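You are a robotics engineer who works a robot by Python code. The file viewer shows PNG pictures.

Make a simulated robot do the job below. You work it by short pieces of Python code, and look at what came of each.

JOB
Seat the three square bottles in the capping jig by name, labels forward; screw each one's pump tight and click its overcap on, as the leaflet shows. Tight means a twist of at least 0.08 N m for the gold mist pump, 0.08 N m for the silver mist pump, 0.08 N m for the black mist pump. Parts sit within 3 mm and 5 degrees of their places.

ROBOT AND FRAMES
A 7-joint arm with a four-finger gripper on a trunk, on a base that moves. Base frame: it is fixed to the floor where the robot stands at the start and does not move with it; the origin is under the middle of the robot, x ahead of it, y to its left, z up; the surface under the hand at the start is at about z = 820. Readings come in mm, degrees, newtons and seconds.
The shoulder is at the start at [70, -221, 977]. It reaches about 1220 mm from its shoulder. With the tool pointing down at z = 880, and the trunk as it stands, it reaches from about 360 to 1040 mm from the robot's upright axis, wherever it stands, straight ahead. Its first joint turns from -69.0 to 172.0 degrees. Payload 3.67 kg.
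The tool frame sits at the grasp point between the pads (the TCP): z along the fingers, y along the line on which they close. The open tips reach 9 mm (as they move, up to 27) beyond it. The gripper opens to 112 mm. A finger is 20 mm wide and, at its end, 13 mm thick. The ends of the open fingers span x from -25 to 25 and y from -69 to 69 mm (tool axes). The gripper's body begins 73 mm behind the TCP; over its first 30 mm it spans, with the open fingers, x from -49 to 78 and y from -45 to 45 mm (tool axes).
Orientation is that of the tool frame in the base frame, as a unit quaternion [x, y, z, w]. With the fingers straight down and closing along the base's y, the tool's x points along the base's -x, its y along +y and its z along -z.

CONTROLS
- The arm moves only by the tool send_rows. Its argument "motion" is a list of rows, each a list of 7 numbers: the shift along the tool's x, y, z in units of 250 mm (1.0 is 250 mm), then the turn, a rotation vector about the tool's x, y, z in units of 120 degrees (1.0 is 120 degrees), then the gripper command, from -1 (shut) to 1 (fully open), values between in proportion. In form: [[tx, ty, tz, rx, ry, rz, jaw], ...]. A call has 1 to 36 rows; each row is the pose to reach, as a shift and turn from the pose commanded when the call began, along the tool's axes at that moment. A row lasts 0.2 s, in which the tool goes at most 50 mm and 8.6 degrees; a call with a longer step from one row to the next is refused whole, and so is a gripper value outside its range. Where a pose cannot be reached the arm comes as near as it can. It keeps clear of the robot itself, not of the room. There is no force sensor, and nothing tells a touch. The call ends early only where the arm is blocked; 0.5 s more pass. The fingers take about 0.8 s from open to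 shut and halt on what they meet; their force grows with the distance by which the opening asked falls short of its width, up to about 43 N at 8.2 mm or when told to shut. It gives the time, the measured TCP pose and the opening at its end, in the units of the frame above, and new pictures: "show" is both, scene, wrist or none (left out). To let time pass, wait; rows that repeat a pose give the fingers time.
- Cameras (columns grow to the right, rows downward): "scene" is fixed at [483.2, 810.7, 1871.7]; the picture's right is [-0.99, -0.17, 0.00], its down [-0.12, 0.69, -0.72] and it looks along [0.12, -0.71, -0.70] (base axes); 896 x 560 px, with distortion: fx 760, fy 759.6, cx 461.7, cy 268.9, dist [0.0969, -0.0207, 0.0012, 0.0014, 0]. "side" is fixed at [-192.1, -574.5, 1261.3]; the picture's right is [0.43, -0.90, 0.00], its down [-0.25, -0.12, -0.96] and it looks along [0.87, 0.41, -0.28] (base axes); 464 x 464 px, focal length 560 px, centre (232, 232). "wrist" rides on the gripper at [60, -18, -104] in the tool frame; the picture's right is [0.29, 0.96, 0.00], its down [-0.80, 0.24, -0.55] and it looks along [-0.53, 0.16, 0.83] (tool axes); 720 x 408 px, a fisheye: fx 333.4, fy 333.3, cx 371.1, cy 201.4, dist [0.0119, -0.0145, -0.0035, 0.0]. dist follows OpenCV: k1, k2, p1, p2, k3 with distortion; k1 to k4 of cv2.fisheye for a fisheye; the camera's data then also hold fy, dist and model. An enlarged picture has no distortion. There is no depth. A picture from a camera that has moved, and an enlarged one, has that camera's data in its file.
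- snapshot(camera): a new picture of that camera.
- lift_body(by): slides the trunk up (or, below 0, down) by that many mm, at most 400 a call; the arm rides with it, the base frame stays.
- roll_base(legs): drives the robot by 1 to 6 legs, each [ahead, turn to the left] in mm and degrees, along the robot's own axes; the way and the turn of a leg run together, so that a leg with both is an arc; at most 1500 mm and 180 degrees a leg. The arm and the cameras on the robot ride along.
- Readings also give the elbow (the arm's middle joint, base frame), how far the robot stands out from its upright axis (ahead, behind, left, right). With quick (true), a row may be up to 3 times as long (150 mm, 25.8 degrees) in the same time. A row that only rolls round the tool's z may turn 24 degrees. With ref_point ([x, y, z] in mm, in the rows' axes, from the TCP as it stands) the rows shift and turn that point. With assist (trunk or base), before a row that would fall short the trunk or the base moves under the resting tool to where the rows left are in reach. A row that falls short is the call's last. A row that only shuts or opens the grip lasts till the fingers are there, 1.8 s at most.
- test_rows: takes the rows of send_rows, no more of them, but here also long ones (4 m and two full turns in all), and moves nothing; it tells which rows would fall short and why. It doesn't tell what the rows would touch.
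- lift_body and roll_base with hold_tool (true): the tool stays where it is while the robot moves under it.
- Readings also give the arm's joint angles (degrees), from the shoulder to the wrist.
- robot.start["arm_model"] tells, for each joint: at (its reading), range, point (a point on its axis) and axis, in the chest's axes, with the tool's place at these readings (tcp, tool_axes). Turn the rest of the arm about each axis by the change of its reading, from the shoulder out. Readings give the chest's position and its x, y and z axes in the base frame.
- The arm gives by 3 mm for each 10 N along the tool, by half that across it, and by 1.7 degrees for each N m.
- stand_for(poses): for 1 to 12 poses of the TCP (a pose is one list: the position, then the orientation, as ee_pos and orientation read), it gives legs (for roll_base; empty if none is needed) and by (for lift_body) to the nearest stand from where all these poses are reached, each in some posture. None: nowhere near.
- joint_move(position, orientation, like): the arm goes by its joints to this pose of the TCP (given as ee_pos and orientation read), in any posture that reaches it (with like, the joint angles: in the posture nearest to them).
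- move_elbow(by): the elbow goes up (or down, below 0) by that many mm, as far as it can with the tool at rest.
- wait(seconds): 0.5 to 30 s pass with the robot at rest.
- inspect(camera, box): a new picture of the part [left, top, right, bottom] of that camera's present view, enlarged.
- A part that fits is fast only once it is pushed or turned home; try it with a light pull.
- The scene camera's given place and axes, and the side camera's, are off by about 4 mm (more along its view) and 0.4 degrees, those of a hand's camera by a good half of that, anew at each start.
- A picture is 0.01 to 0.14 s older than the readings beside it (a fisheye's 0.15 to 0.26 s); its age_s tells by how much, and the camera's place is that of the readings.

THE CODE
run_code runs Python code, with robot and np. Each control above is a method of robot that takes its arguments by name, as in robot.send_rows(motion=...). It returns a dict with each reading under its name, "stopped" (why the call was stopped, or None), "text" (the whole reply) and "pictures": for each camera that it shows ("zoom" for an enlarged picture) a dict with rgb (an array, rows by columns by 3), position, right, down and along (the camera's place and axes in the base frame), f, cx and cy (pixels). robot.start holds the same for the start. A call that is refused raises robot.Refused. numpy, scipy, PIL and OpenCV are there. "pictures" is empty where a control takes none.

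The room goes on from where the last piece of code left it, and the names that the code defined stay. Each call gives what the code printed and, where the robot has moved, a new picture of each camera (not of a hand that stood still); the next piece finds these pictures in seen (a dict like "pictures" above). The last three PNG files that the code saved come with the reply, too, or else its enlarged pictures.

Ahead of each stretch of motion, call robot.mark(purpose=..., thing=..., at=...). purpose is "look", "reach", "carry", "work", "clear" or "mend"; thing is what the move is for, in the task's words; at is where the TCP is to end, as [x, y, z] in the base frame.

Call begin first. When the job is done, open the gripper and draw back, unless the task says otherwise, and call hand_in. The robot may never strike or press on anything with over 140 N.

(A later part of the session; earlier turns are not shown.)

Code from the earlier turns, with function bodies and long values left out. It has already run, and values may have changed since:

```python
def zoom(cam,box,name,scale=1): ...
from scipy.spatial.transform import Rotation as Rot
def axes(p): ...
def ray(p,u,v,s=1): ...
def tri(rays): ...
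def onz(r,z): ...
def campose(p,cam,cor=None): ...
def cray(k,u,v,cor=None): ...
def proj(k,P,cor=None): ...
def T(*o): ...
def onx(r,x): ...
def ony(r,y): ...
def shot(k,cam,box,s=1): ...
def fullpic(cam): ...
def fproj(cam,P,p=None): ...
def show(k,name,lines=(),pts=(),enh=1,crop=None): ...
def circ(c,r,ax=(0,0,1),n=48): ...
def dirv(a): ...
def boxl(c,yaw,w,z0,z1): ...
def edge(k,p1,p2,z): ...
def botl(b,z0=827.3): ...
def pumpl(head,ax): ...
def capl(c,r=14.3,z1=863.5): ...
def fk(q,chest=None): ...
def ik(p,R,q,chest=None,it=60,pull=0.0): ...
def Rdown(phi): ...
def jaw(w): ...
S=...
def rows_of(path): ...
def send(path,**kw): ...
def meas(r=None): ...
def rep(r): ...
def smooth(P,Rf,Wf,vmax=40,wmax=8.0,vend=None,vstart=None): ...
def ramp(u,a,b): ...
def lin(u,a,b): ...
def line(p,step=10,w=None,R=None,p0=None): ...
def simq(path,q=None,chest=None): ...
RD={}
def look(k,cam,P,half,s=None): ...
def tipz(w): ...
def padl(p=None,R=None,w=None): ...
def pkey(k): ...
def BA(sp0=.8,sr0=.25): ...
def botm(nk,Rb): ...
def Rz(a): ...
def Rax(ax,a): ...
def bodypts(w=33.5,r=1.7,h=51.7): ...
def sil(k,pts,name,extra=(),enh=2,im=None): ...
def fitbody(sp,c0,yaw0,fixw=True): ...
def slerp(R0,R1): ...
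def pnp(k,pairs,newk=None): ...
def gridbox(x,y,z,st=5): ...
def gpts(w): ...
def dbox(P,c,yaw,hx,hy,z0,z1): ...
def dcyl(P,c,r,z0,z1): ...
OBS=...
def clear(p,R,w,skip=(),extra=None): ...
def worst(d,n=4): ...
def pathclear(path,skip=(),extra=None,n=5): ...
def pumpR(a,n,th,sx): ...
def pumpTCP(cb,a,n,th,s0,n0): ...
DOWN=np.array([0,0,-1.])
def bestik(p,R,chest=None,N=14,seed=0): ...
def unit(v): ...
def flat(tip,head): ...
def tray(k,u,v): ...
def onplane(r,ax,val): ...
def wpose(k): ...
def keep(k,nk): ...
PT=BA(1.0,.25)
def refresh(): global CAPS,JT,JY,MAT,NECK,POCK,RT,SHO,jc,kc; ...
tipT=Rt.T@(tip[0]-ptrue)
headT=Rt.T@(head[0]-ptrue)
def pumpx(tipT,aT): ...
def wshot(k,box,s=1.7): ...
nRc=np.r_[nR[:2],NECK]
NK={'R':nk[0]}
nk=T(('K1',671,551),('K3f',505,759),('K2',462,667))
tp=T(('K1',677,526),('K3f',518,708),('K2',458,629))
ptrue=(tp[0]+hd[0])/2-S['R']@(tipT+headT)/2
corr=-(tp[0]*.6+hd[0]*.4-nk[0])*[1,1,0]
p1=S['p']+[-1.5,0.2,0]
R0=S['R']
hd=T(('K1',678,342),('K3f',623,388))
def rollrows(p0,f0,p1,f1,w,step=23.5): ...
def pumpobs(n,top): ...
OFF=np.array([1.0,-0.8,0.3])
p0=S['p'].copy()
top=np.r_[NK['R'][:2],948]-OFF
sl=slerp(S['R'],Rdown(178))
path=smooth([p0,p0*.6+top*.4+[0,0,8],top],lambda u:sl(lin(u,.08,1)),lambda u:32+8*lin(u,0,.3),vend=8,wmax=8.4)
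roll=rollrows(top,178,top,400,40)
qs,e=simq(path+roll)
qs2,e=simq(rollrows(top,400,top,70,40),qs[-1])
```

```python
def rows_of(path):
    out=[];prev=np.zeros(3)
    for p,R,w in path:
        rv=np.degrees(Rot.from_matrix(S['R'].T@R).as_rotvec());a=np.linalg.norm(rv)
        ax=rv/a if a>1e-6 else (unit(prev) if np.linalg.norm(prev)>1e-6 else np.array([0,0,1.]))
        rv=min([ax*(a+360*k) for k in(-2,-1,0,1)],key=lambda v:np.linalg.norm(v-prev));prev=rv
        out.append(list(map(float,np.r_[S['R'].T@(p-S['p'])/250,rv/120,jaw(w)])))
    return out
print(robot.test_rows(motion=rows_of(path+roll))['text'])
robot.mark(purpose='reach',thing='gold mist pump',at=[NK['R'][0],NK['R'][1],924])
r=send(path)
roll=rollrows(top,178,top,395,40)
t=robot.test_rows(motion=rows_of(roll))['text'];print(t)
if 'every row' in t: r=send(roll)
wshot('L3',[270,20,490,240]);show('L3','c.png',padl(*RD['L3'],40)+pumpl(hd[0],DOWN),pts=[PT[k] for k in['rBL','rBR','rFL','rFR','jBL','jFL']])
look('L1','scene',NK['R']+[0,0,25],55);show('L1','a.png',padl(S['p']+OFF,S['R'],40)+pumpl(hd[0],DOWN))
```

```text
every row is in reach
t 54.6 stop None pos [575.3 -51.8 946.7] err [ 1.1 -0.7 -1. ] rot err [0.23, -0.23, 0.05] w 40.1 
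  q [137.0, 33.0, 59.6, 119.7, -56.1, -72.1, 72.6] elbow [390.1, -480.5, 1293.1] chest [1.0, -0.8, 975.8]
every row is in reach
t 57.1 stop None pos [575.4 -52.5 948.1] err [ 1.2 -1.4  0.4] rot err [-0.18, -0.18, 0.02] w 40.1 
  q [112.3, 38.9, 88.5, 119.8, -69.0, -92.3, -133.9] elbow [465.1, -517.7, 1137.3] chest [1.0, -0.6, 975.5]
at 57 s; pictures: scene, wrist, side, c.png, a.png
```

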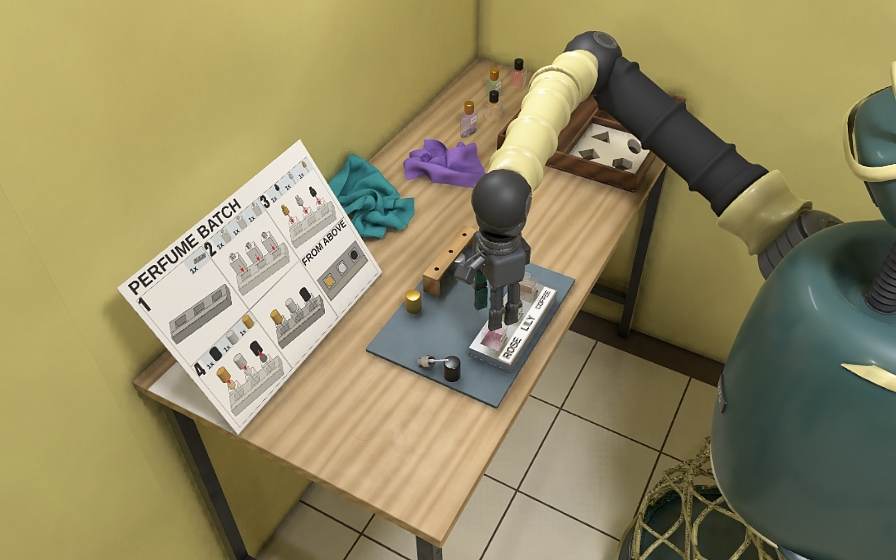

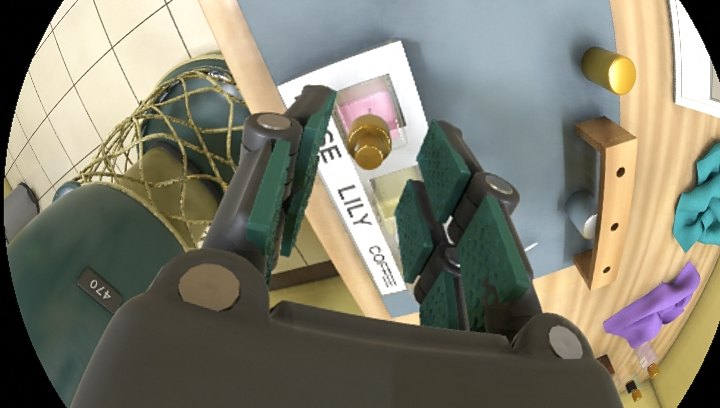

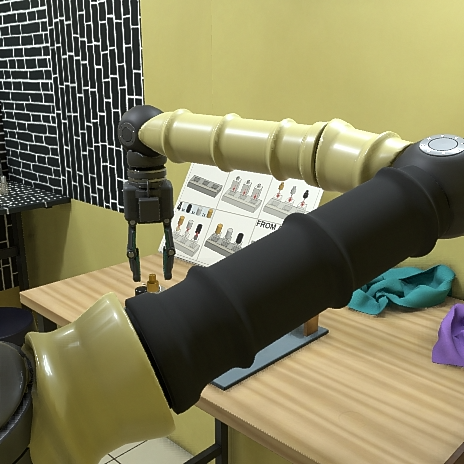

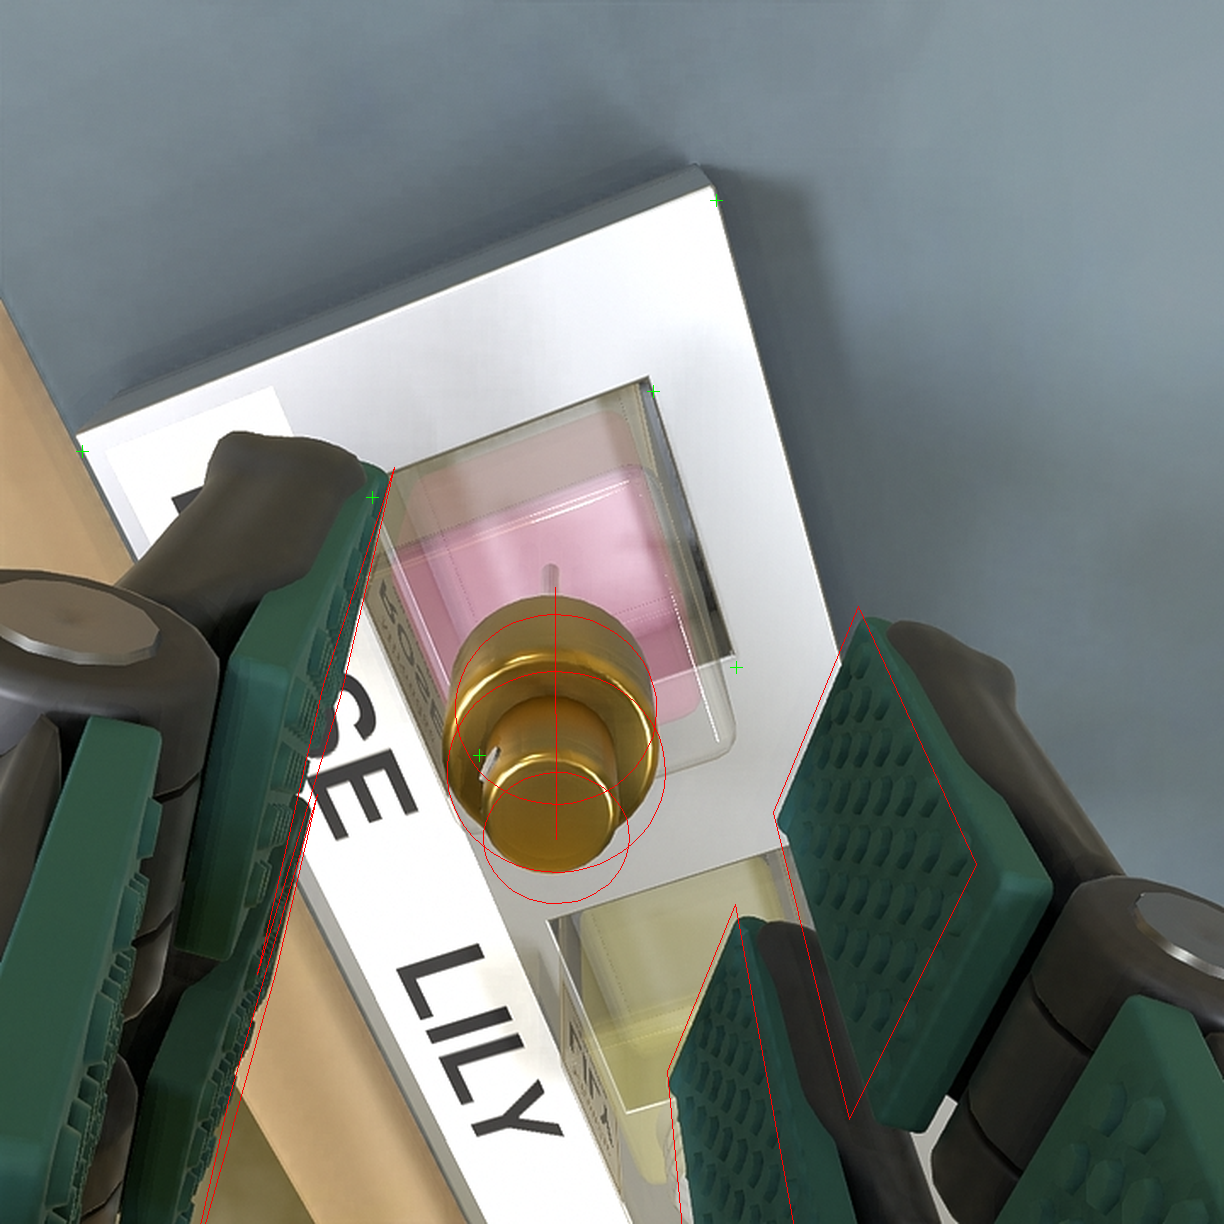

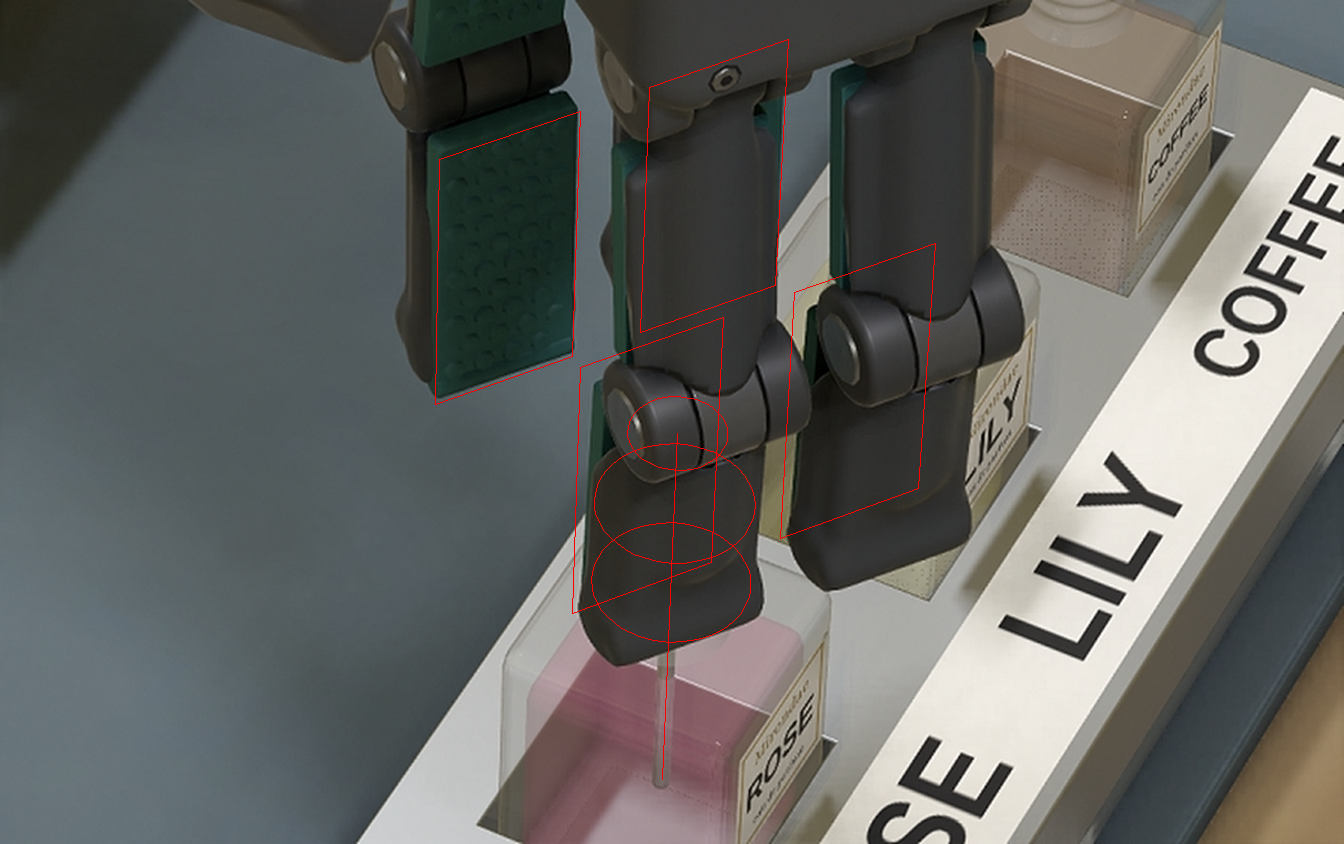

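```python
x=pnp('L3',[(PT['rBL'],(649,376)),(PT['rBR'],(735,654)),(PT['jBL'],(713,186)),(PT['jFL'],(78,436))])
ptrue=RD['L3'][0]+x[:3];print('true',ptrue,'OFF',ptrue-S['p'])
h=onz(cray('L3f',550,810),hd[0][2]);print('head',h,h-ptrue)
corr=(hd[0]-ptrue)*[1,1,0]*0.8+[-0.5,0,0];print(corr)
g=S['p']+corr;g[2]=S['p'][2]+924.5-ptrue[2];R0=S['R']
r=send(smooth([S['p'],g+[0,0,12],g],lambda u:R0,lambda u:40-10*lin(u,0,1),vend=5)+[(g,R0,16.5)])
def grab(tag):
    wshot('L3',[290,60,460,230],1.4);show('L3','c.png')
    look('L1','scene',NK['R']+[0,0,5],42);show('L1','a.png',[circ(NK['R'],6.8)],pts=[PT[k] for k in['rBL','rFL','rFR']])
    look('L2','side',NK['R']+[0,0,10],42);show('L2','b.png',[circ(NK['R'],6.8)])
grab('')
```

```text
pnp [-0.49, -1.41, 0.72, -0.08, 0.06, 0.01] max res 0.20630869655617862
true [574.8 -51.8 947.2] OFF [ 0.6 -0.6 -0.5]
head [575.7 -51.4 923.3] [  0.8   0.4 -23.9]
[-0.3 -0.5  0. ]
t 58.5 stop None pos [575.6 -52.2 924. ] err [ 1.7 -0.6 -1. ] rot err [-0.04, -0.25, 0.17] w 18.7 
  q [110.6, 39.2, 87.8, 121.0, -71.0, -91.0, -133.4] elbow [470.3, -522.5, 1127.1] chest [0.9, -0.7, 976.0]
at 59 s; pictures: scene, wrist, side, c.png, a.png, b.png
```

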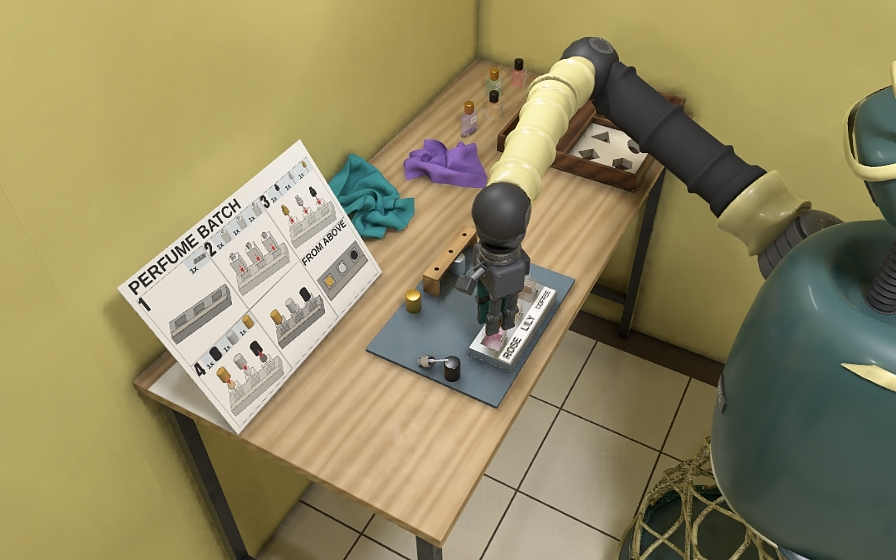

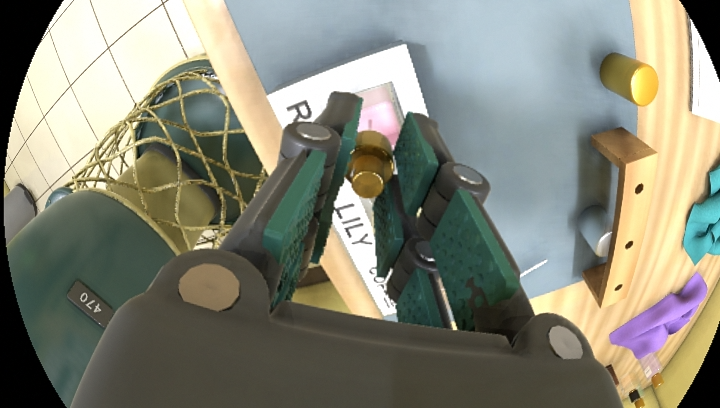

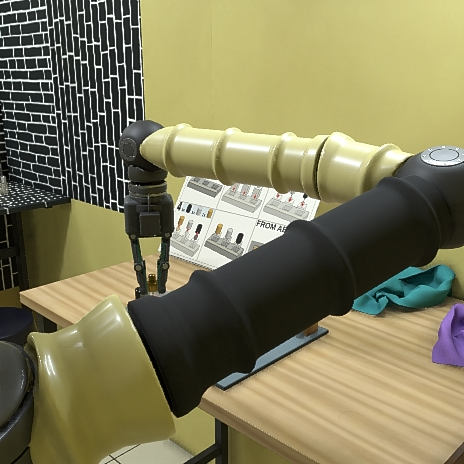

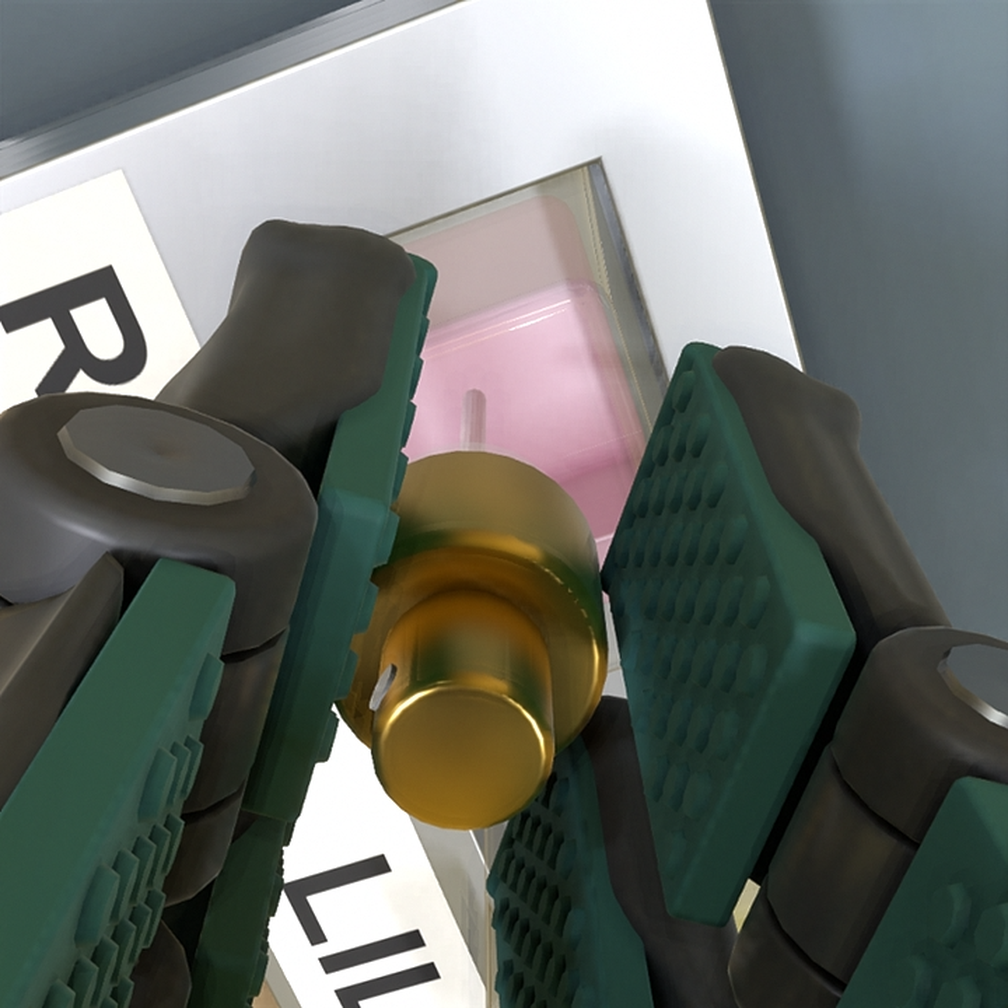

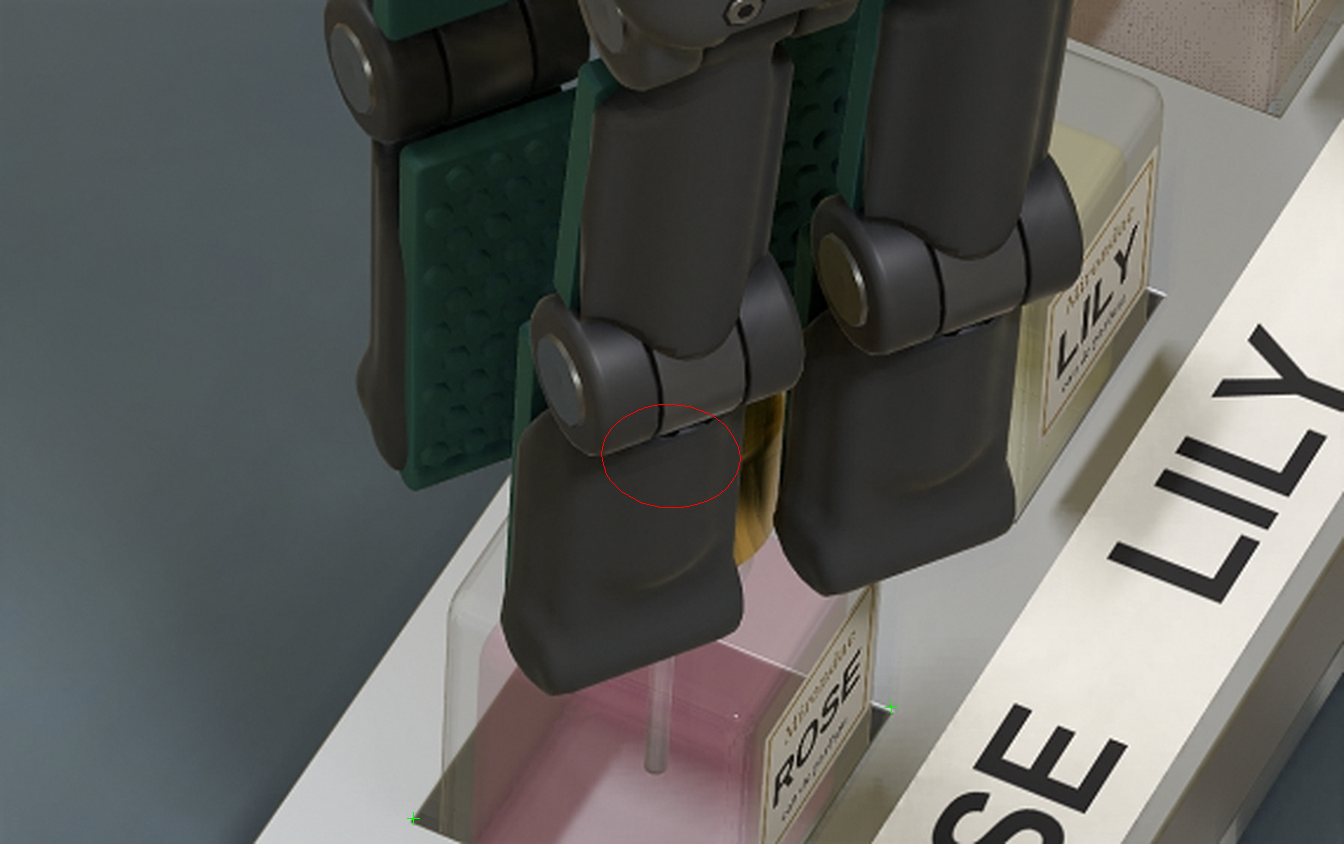

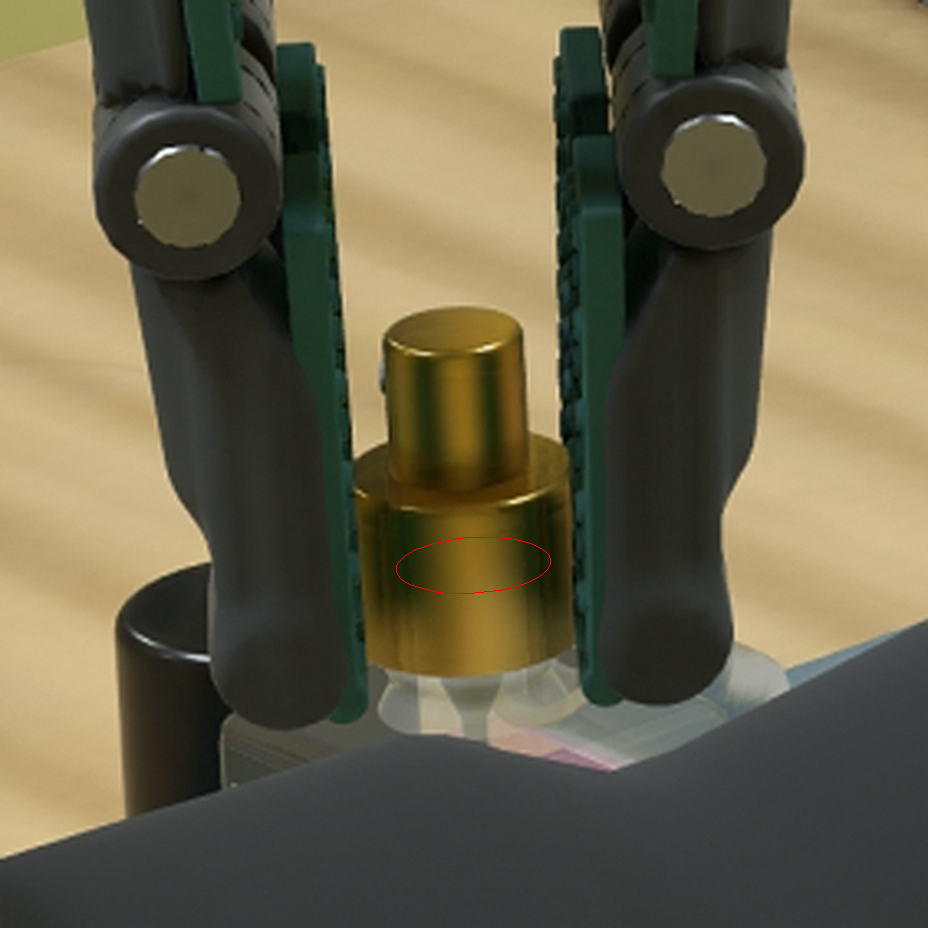

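```python
g0=S['p'].copy();keep('L3','L3a');keep('L1','L1a');keep('L2','L2a')
path=rollrows(g0,395,g0+[0,0,-2.2],90,16.5,step=16)
print(robot.test_rows(motion=rows_of(path))['text'])
robot.mark(purpose='work',thing='gold mist pump',at=list(g0+[0,0,-2.2]))
try: r=send(path);grab('')
except robot.Refused as e: print('refused',e)
```

```text
every row is in reach
t 62.9 stop None pos [576.1 -52.3 921.2] err [ 2.2 -0.7 -1.6] rot err [0.24, -0.08, -0.16] w 17.8 
  q [145.6, 26.2, 46.3, 120.8, -49.0, -60.6, 153.9] elbow [363.6, -428.6, 1358.8] chest [0.8, -0.5, 975.9]
at 63 s; pictures: scene, wrist, side, c.png, a.png, b.png
```

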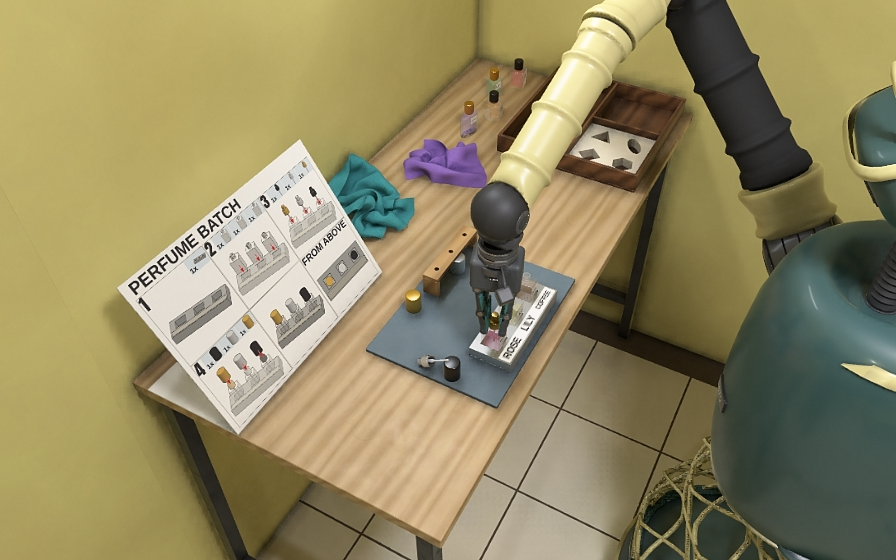

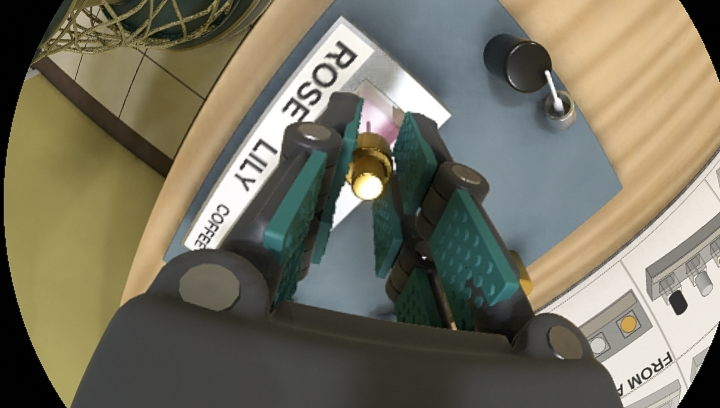

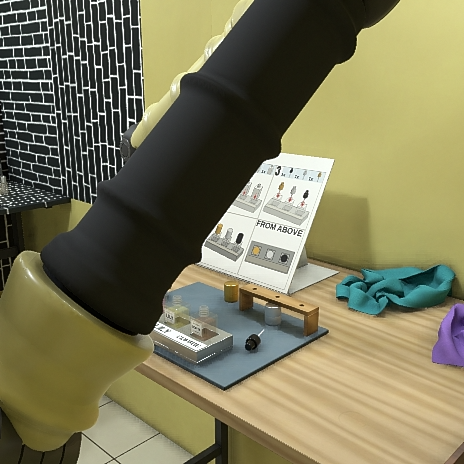

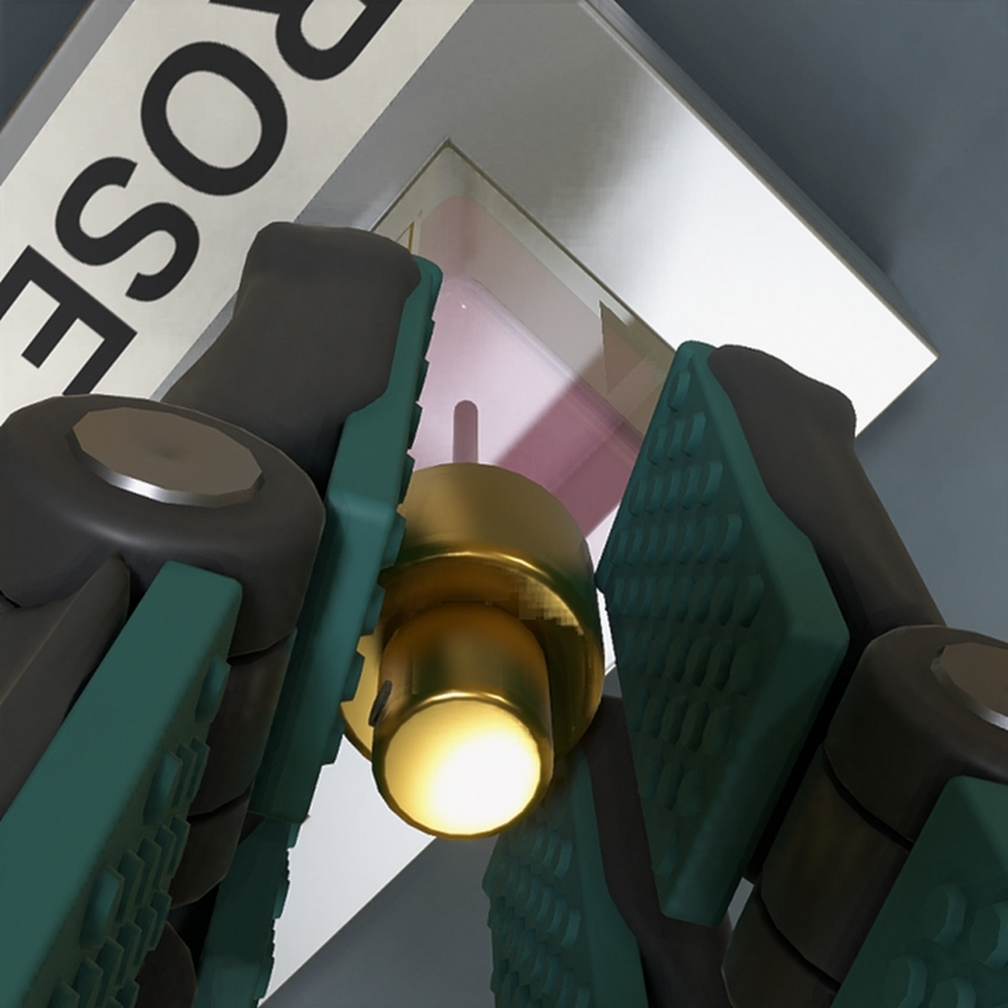

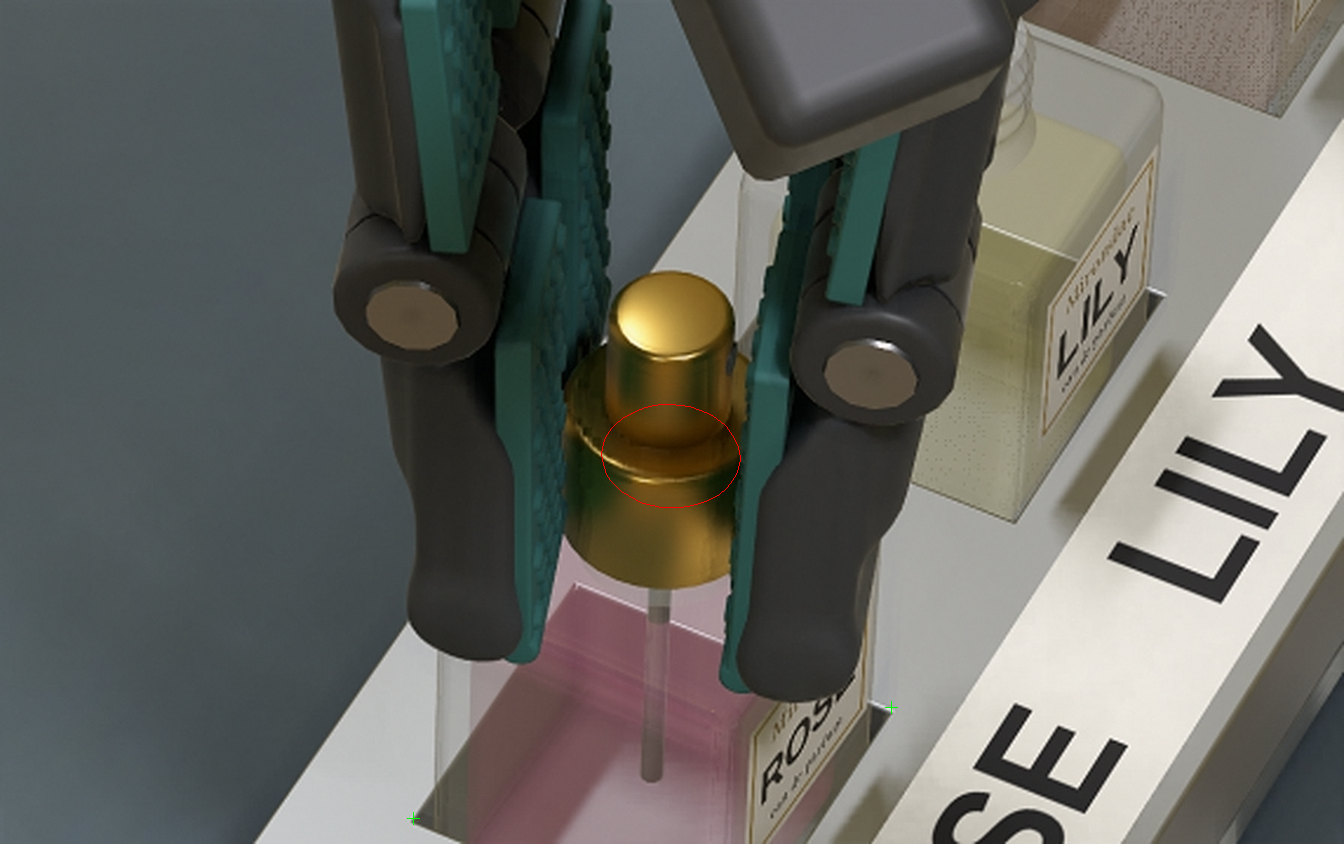

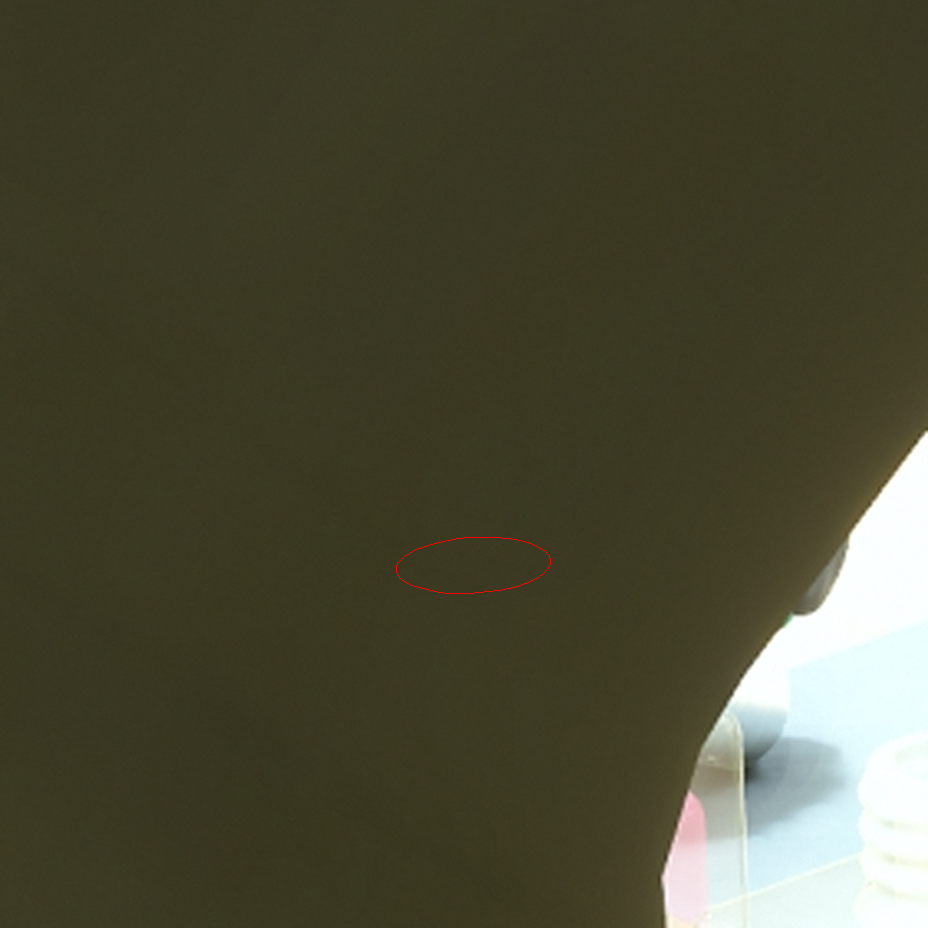

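```python
g1=S['p'].copy();keep('L3','L3b');keep('L1','L1b')
back=[(g1,S['R'],30)]+rollrows(g1,90,g1,400,30)
r=send(back)
look('M1','scene',NK['R']+[0,0,5],42);look('M2','side',NK['R']+[0,0,10],42);show('M2','b.png',[circ(NK['R'],6.8)]);wshot('M3',[290,60,460,230],1.4);show('M3','d.png')
path=[(g1,S['R'],15.3)]+rollrows(g1,400,g1+[0,0,-2.0],90,15.3,step=18)
r=send(path)
wshot('L3',[290,60,460,230],1.4);show('L3','c.png')
look('L1','scene',NK['R']+[0,0,5],42);show('L1','a.png',[circ(NK['R'],6.8)],pts=[PT[k] for k in['rBL','rFL','rFR']])
show('M2','b.png',[circ(NK['R'],6.8)])
```

```text
t 66.6 stop None pos [575.7 -52.2 923.1] err [ 1.8 -0.6  0.3] rot err [0.08, -0.22, 0.13] w 29.7 
  q [110.0, 39.3, 88.1, 120.9, -71.4, -91.2, -138.5] elbow [468.7, -522.0, 1121.7] chest [0.2, -0.3, 977.6]
t 71.0 stop None pos [575.4 -51.8 920.2] err [ 1.5 -0.2 -0.6] rot err [-0.16, 0.0, -0.24] w 17.8 
  q [145.3, 26.3, 46.6, 120.8, -49.4, -60.9, 154.3] elbow [362.8, -429.0, 1354.0] chest [-0.3, -0.6, 977.1]
at 71 s; pictures: scene, wrist, side, c.png, a.png, b.png
```

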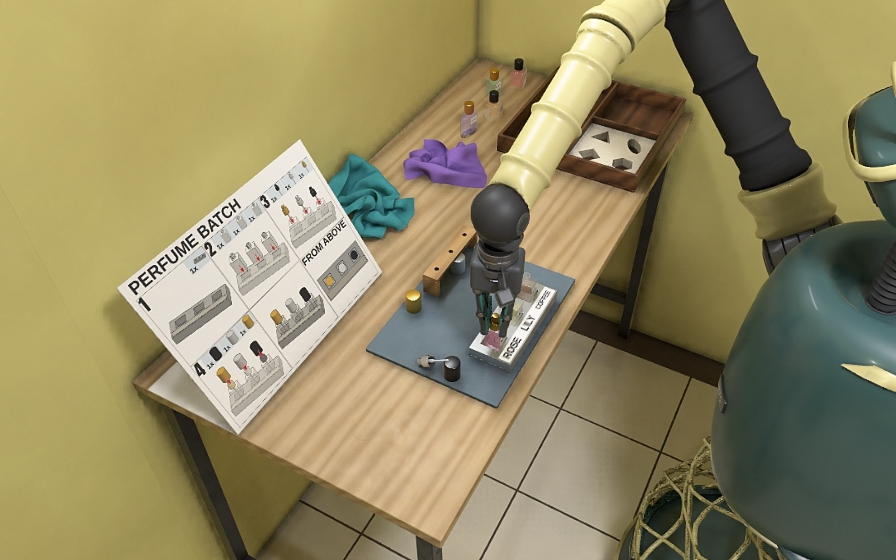

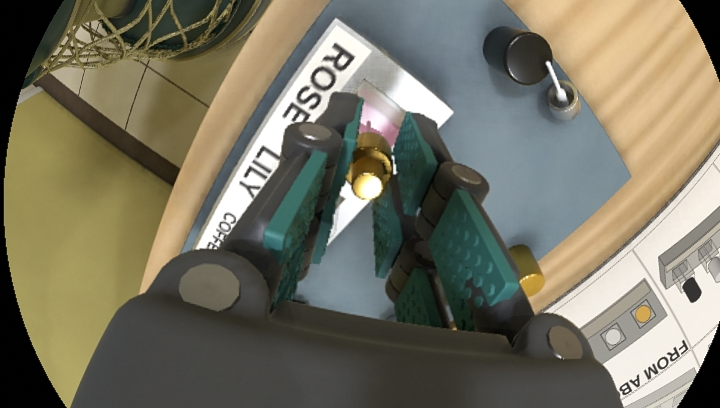

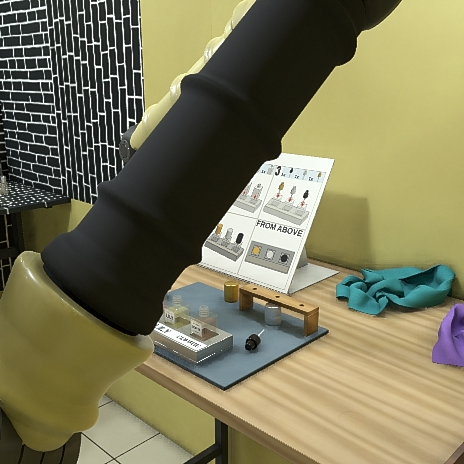

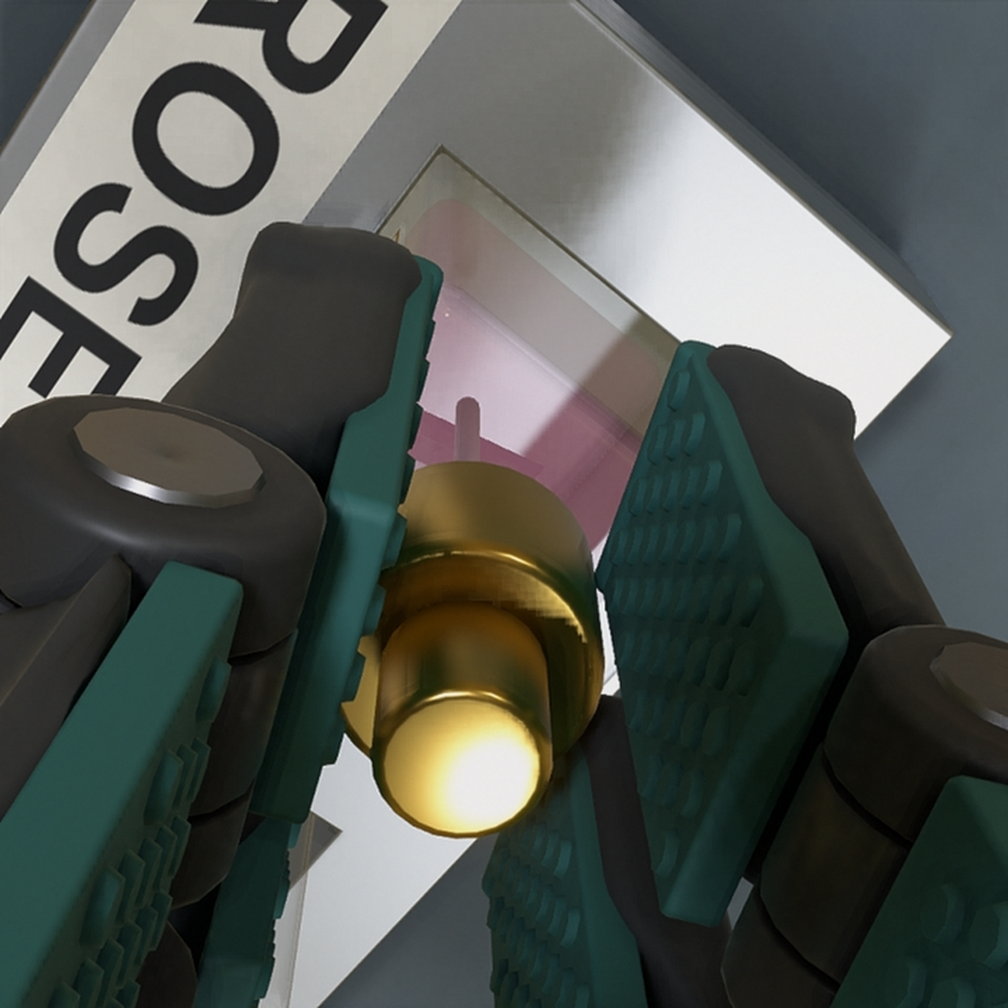

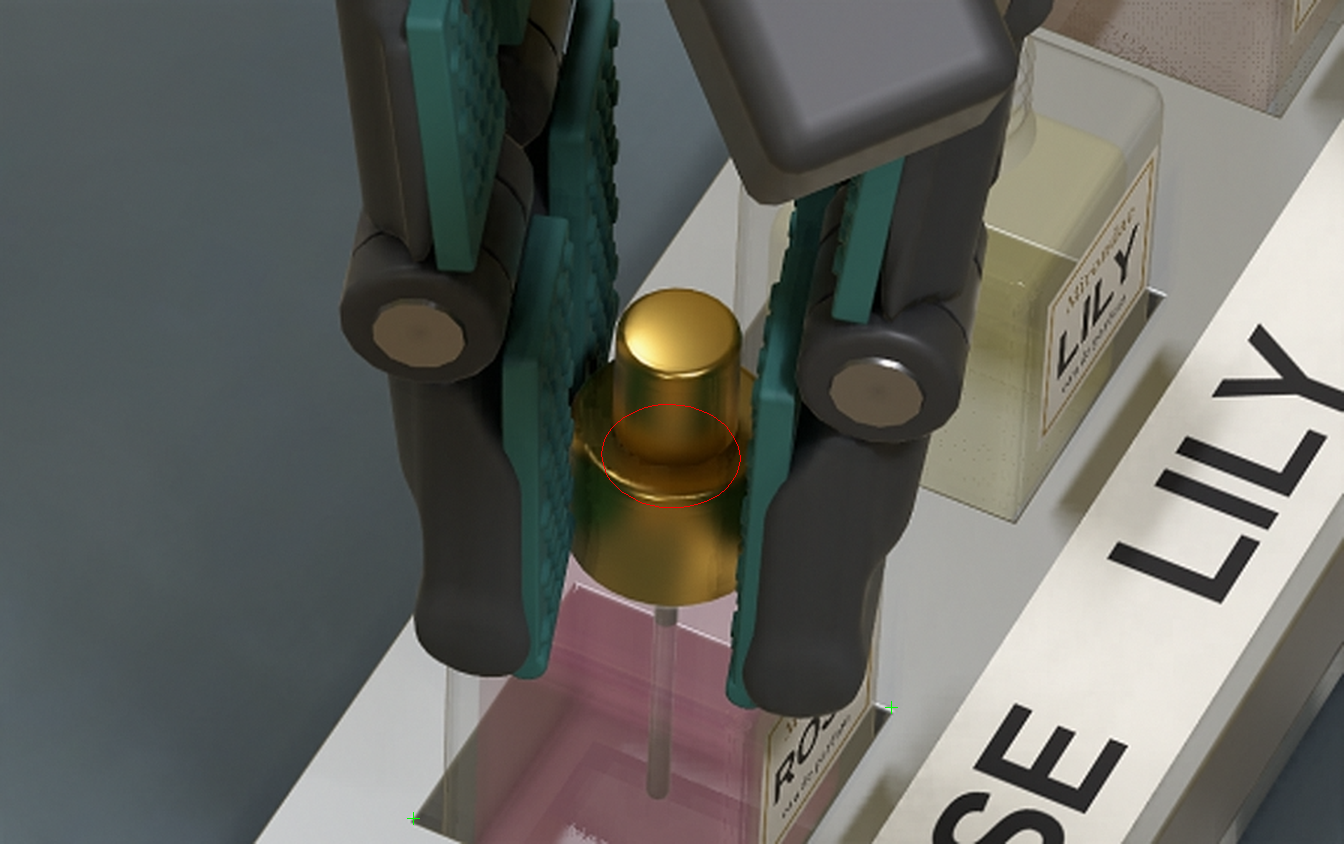

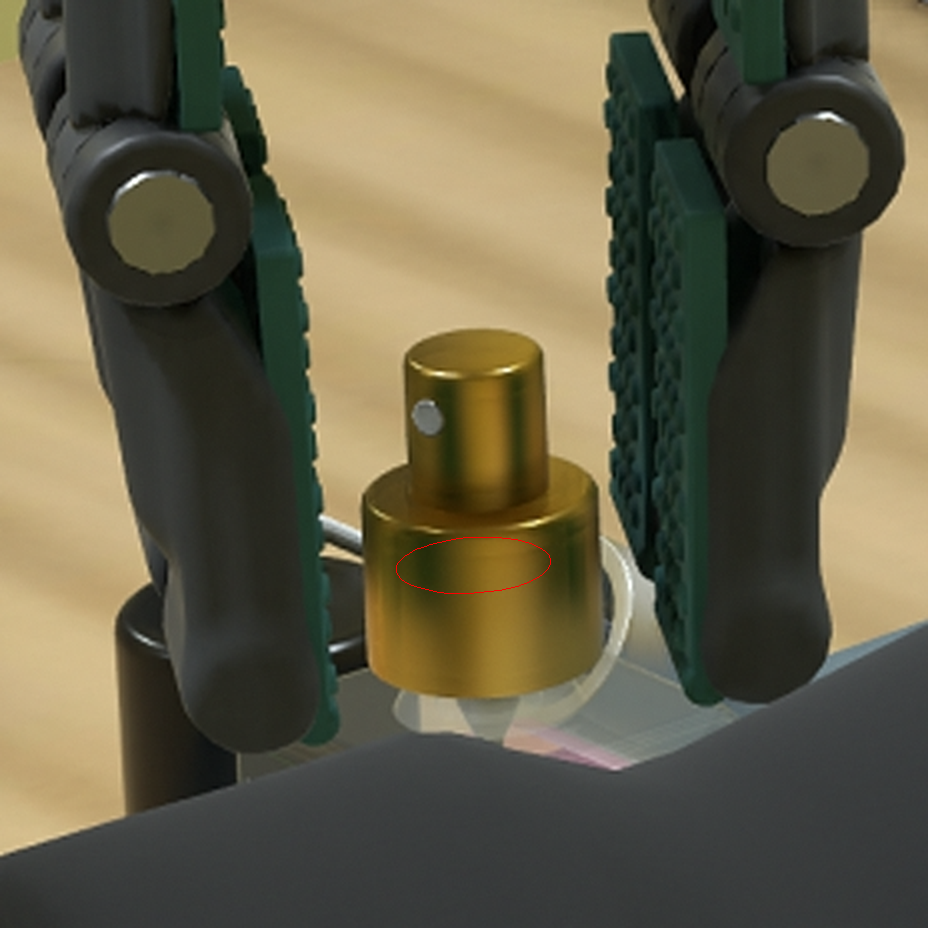

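```python
g1=S['p'].copy();keep('L3','L3c');keep('L1','L1c');keep('M2','M2b')
r=send([(g1,S['R'],30)]+rollrows(g1,90,g1,400,30))
look('M2','side',NK['R']+[0,0,10],42)
path=[(g1,S['R'],15.3)]+rollrows(g1,400,g1+[0,0,-1.5],90,15.3,step=18)
r=send(path)
wshot('L3',[290,60,460,230],1.4);show('L3','c.png')
look('L1','scene',NK['R']+[0,0,5],42);show('L1','a.png',[circ(NK['R'],6.8)],pts=[PT[k] for k in['rBL','rFL','rFR']])
show('M2','b.png',[circ(NK['R'],6.8)])
```

```text
t 74.7 stop None pos [577.  -52.7 922. ] err [ 3.1 -1.1  1.2] rot err [0.22, 0.08, -0.01] w 29.7 
  q [109.2, 39.2, 88.7, 120.8, -71.7, -91.5, -138.4] elbow [472.8, -521.0, 1116.5] chest [-0.2, -0.3, 979.2]
t 79.3 stop None pos [576.1 -52.8 919.2] err [ 2.2 -1.2 -0.1] rot err [0.16, -0.0, 0.0] w 18.1 
  q [144.3, 27.1, 47.6, 120.9, -50.5, -61.5, 155.0] elbow [365.7, -433.3, 1348.7] chest [0.2, -1.0, 976.9]
at 79 s; pictures: scene, wrist, side, c.png, a.png, b.png
```

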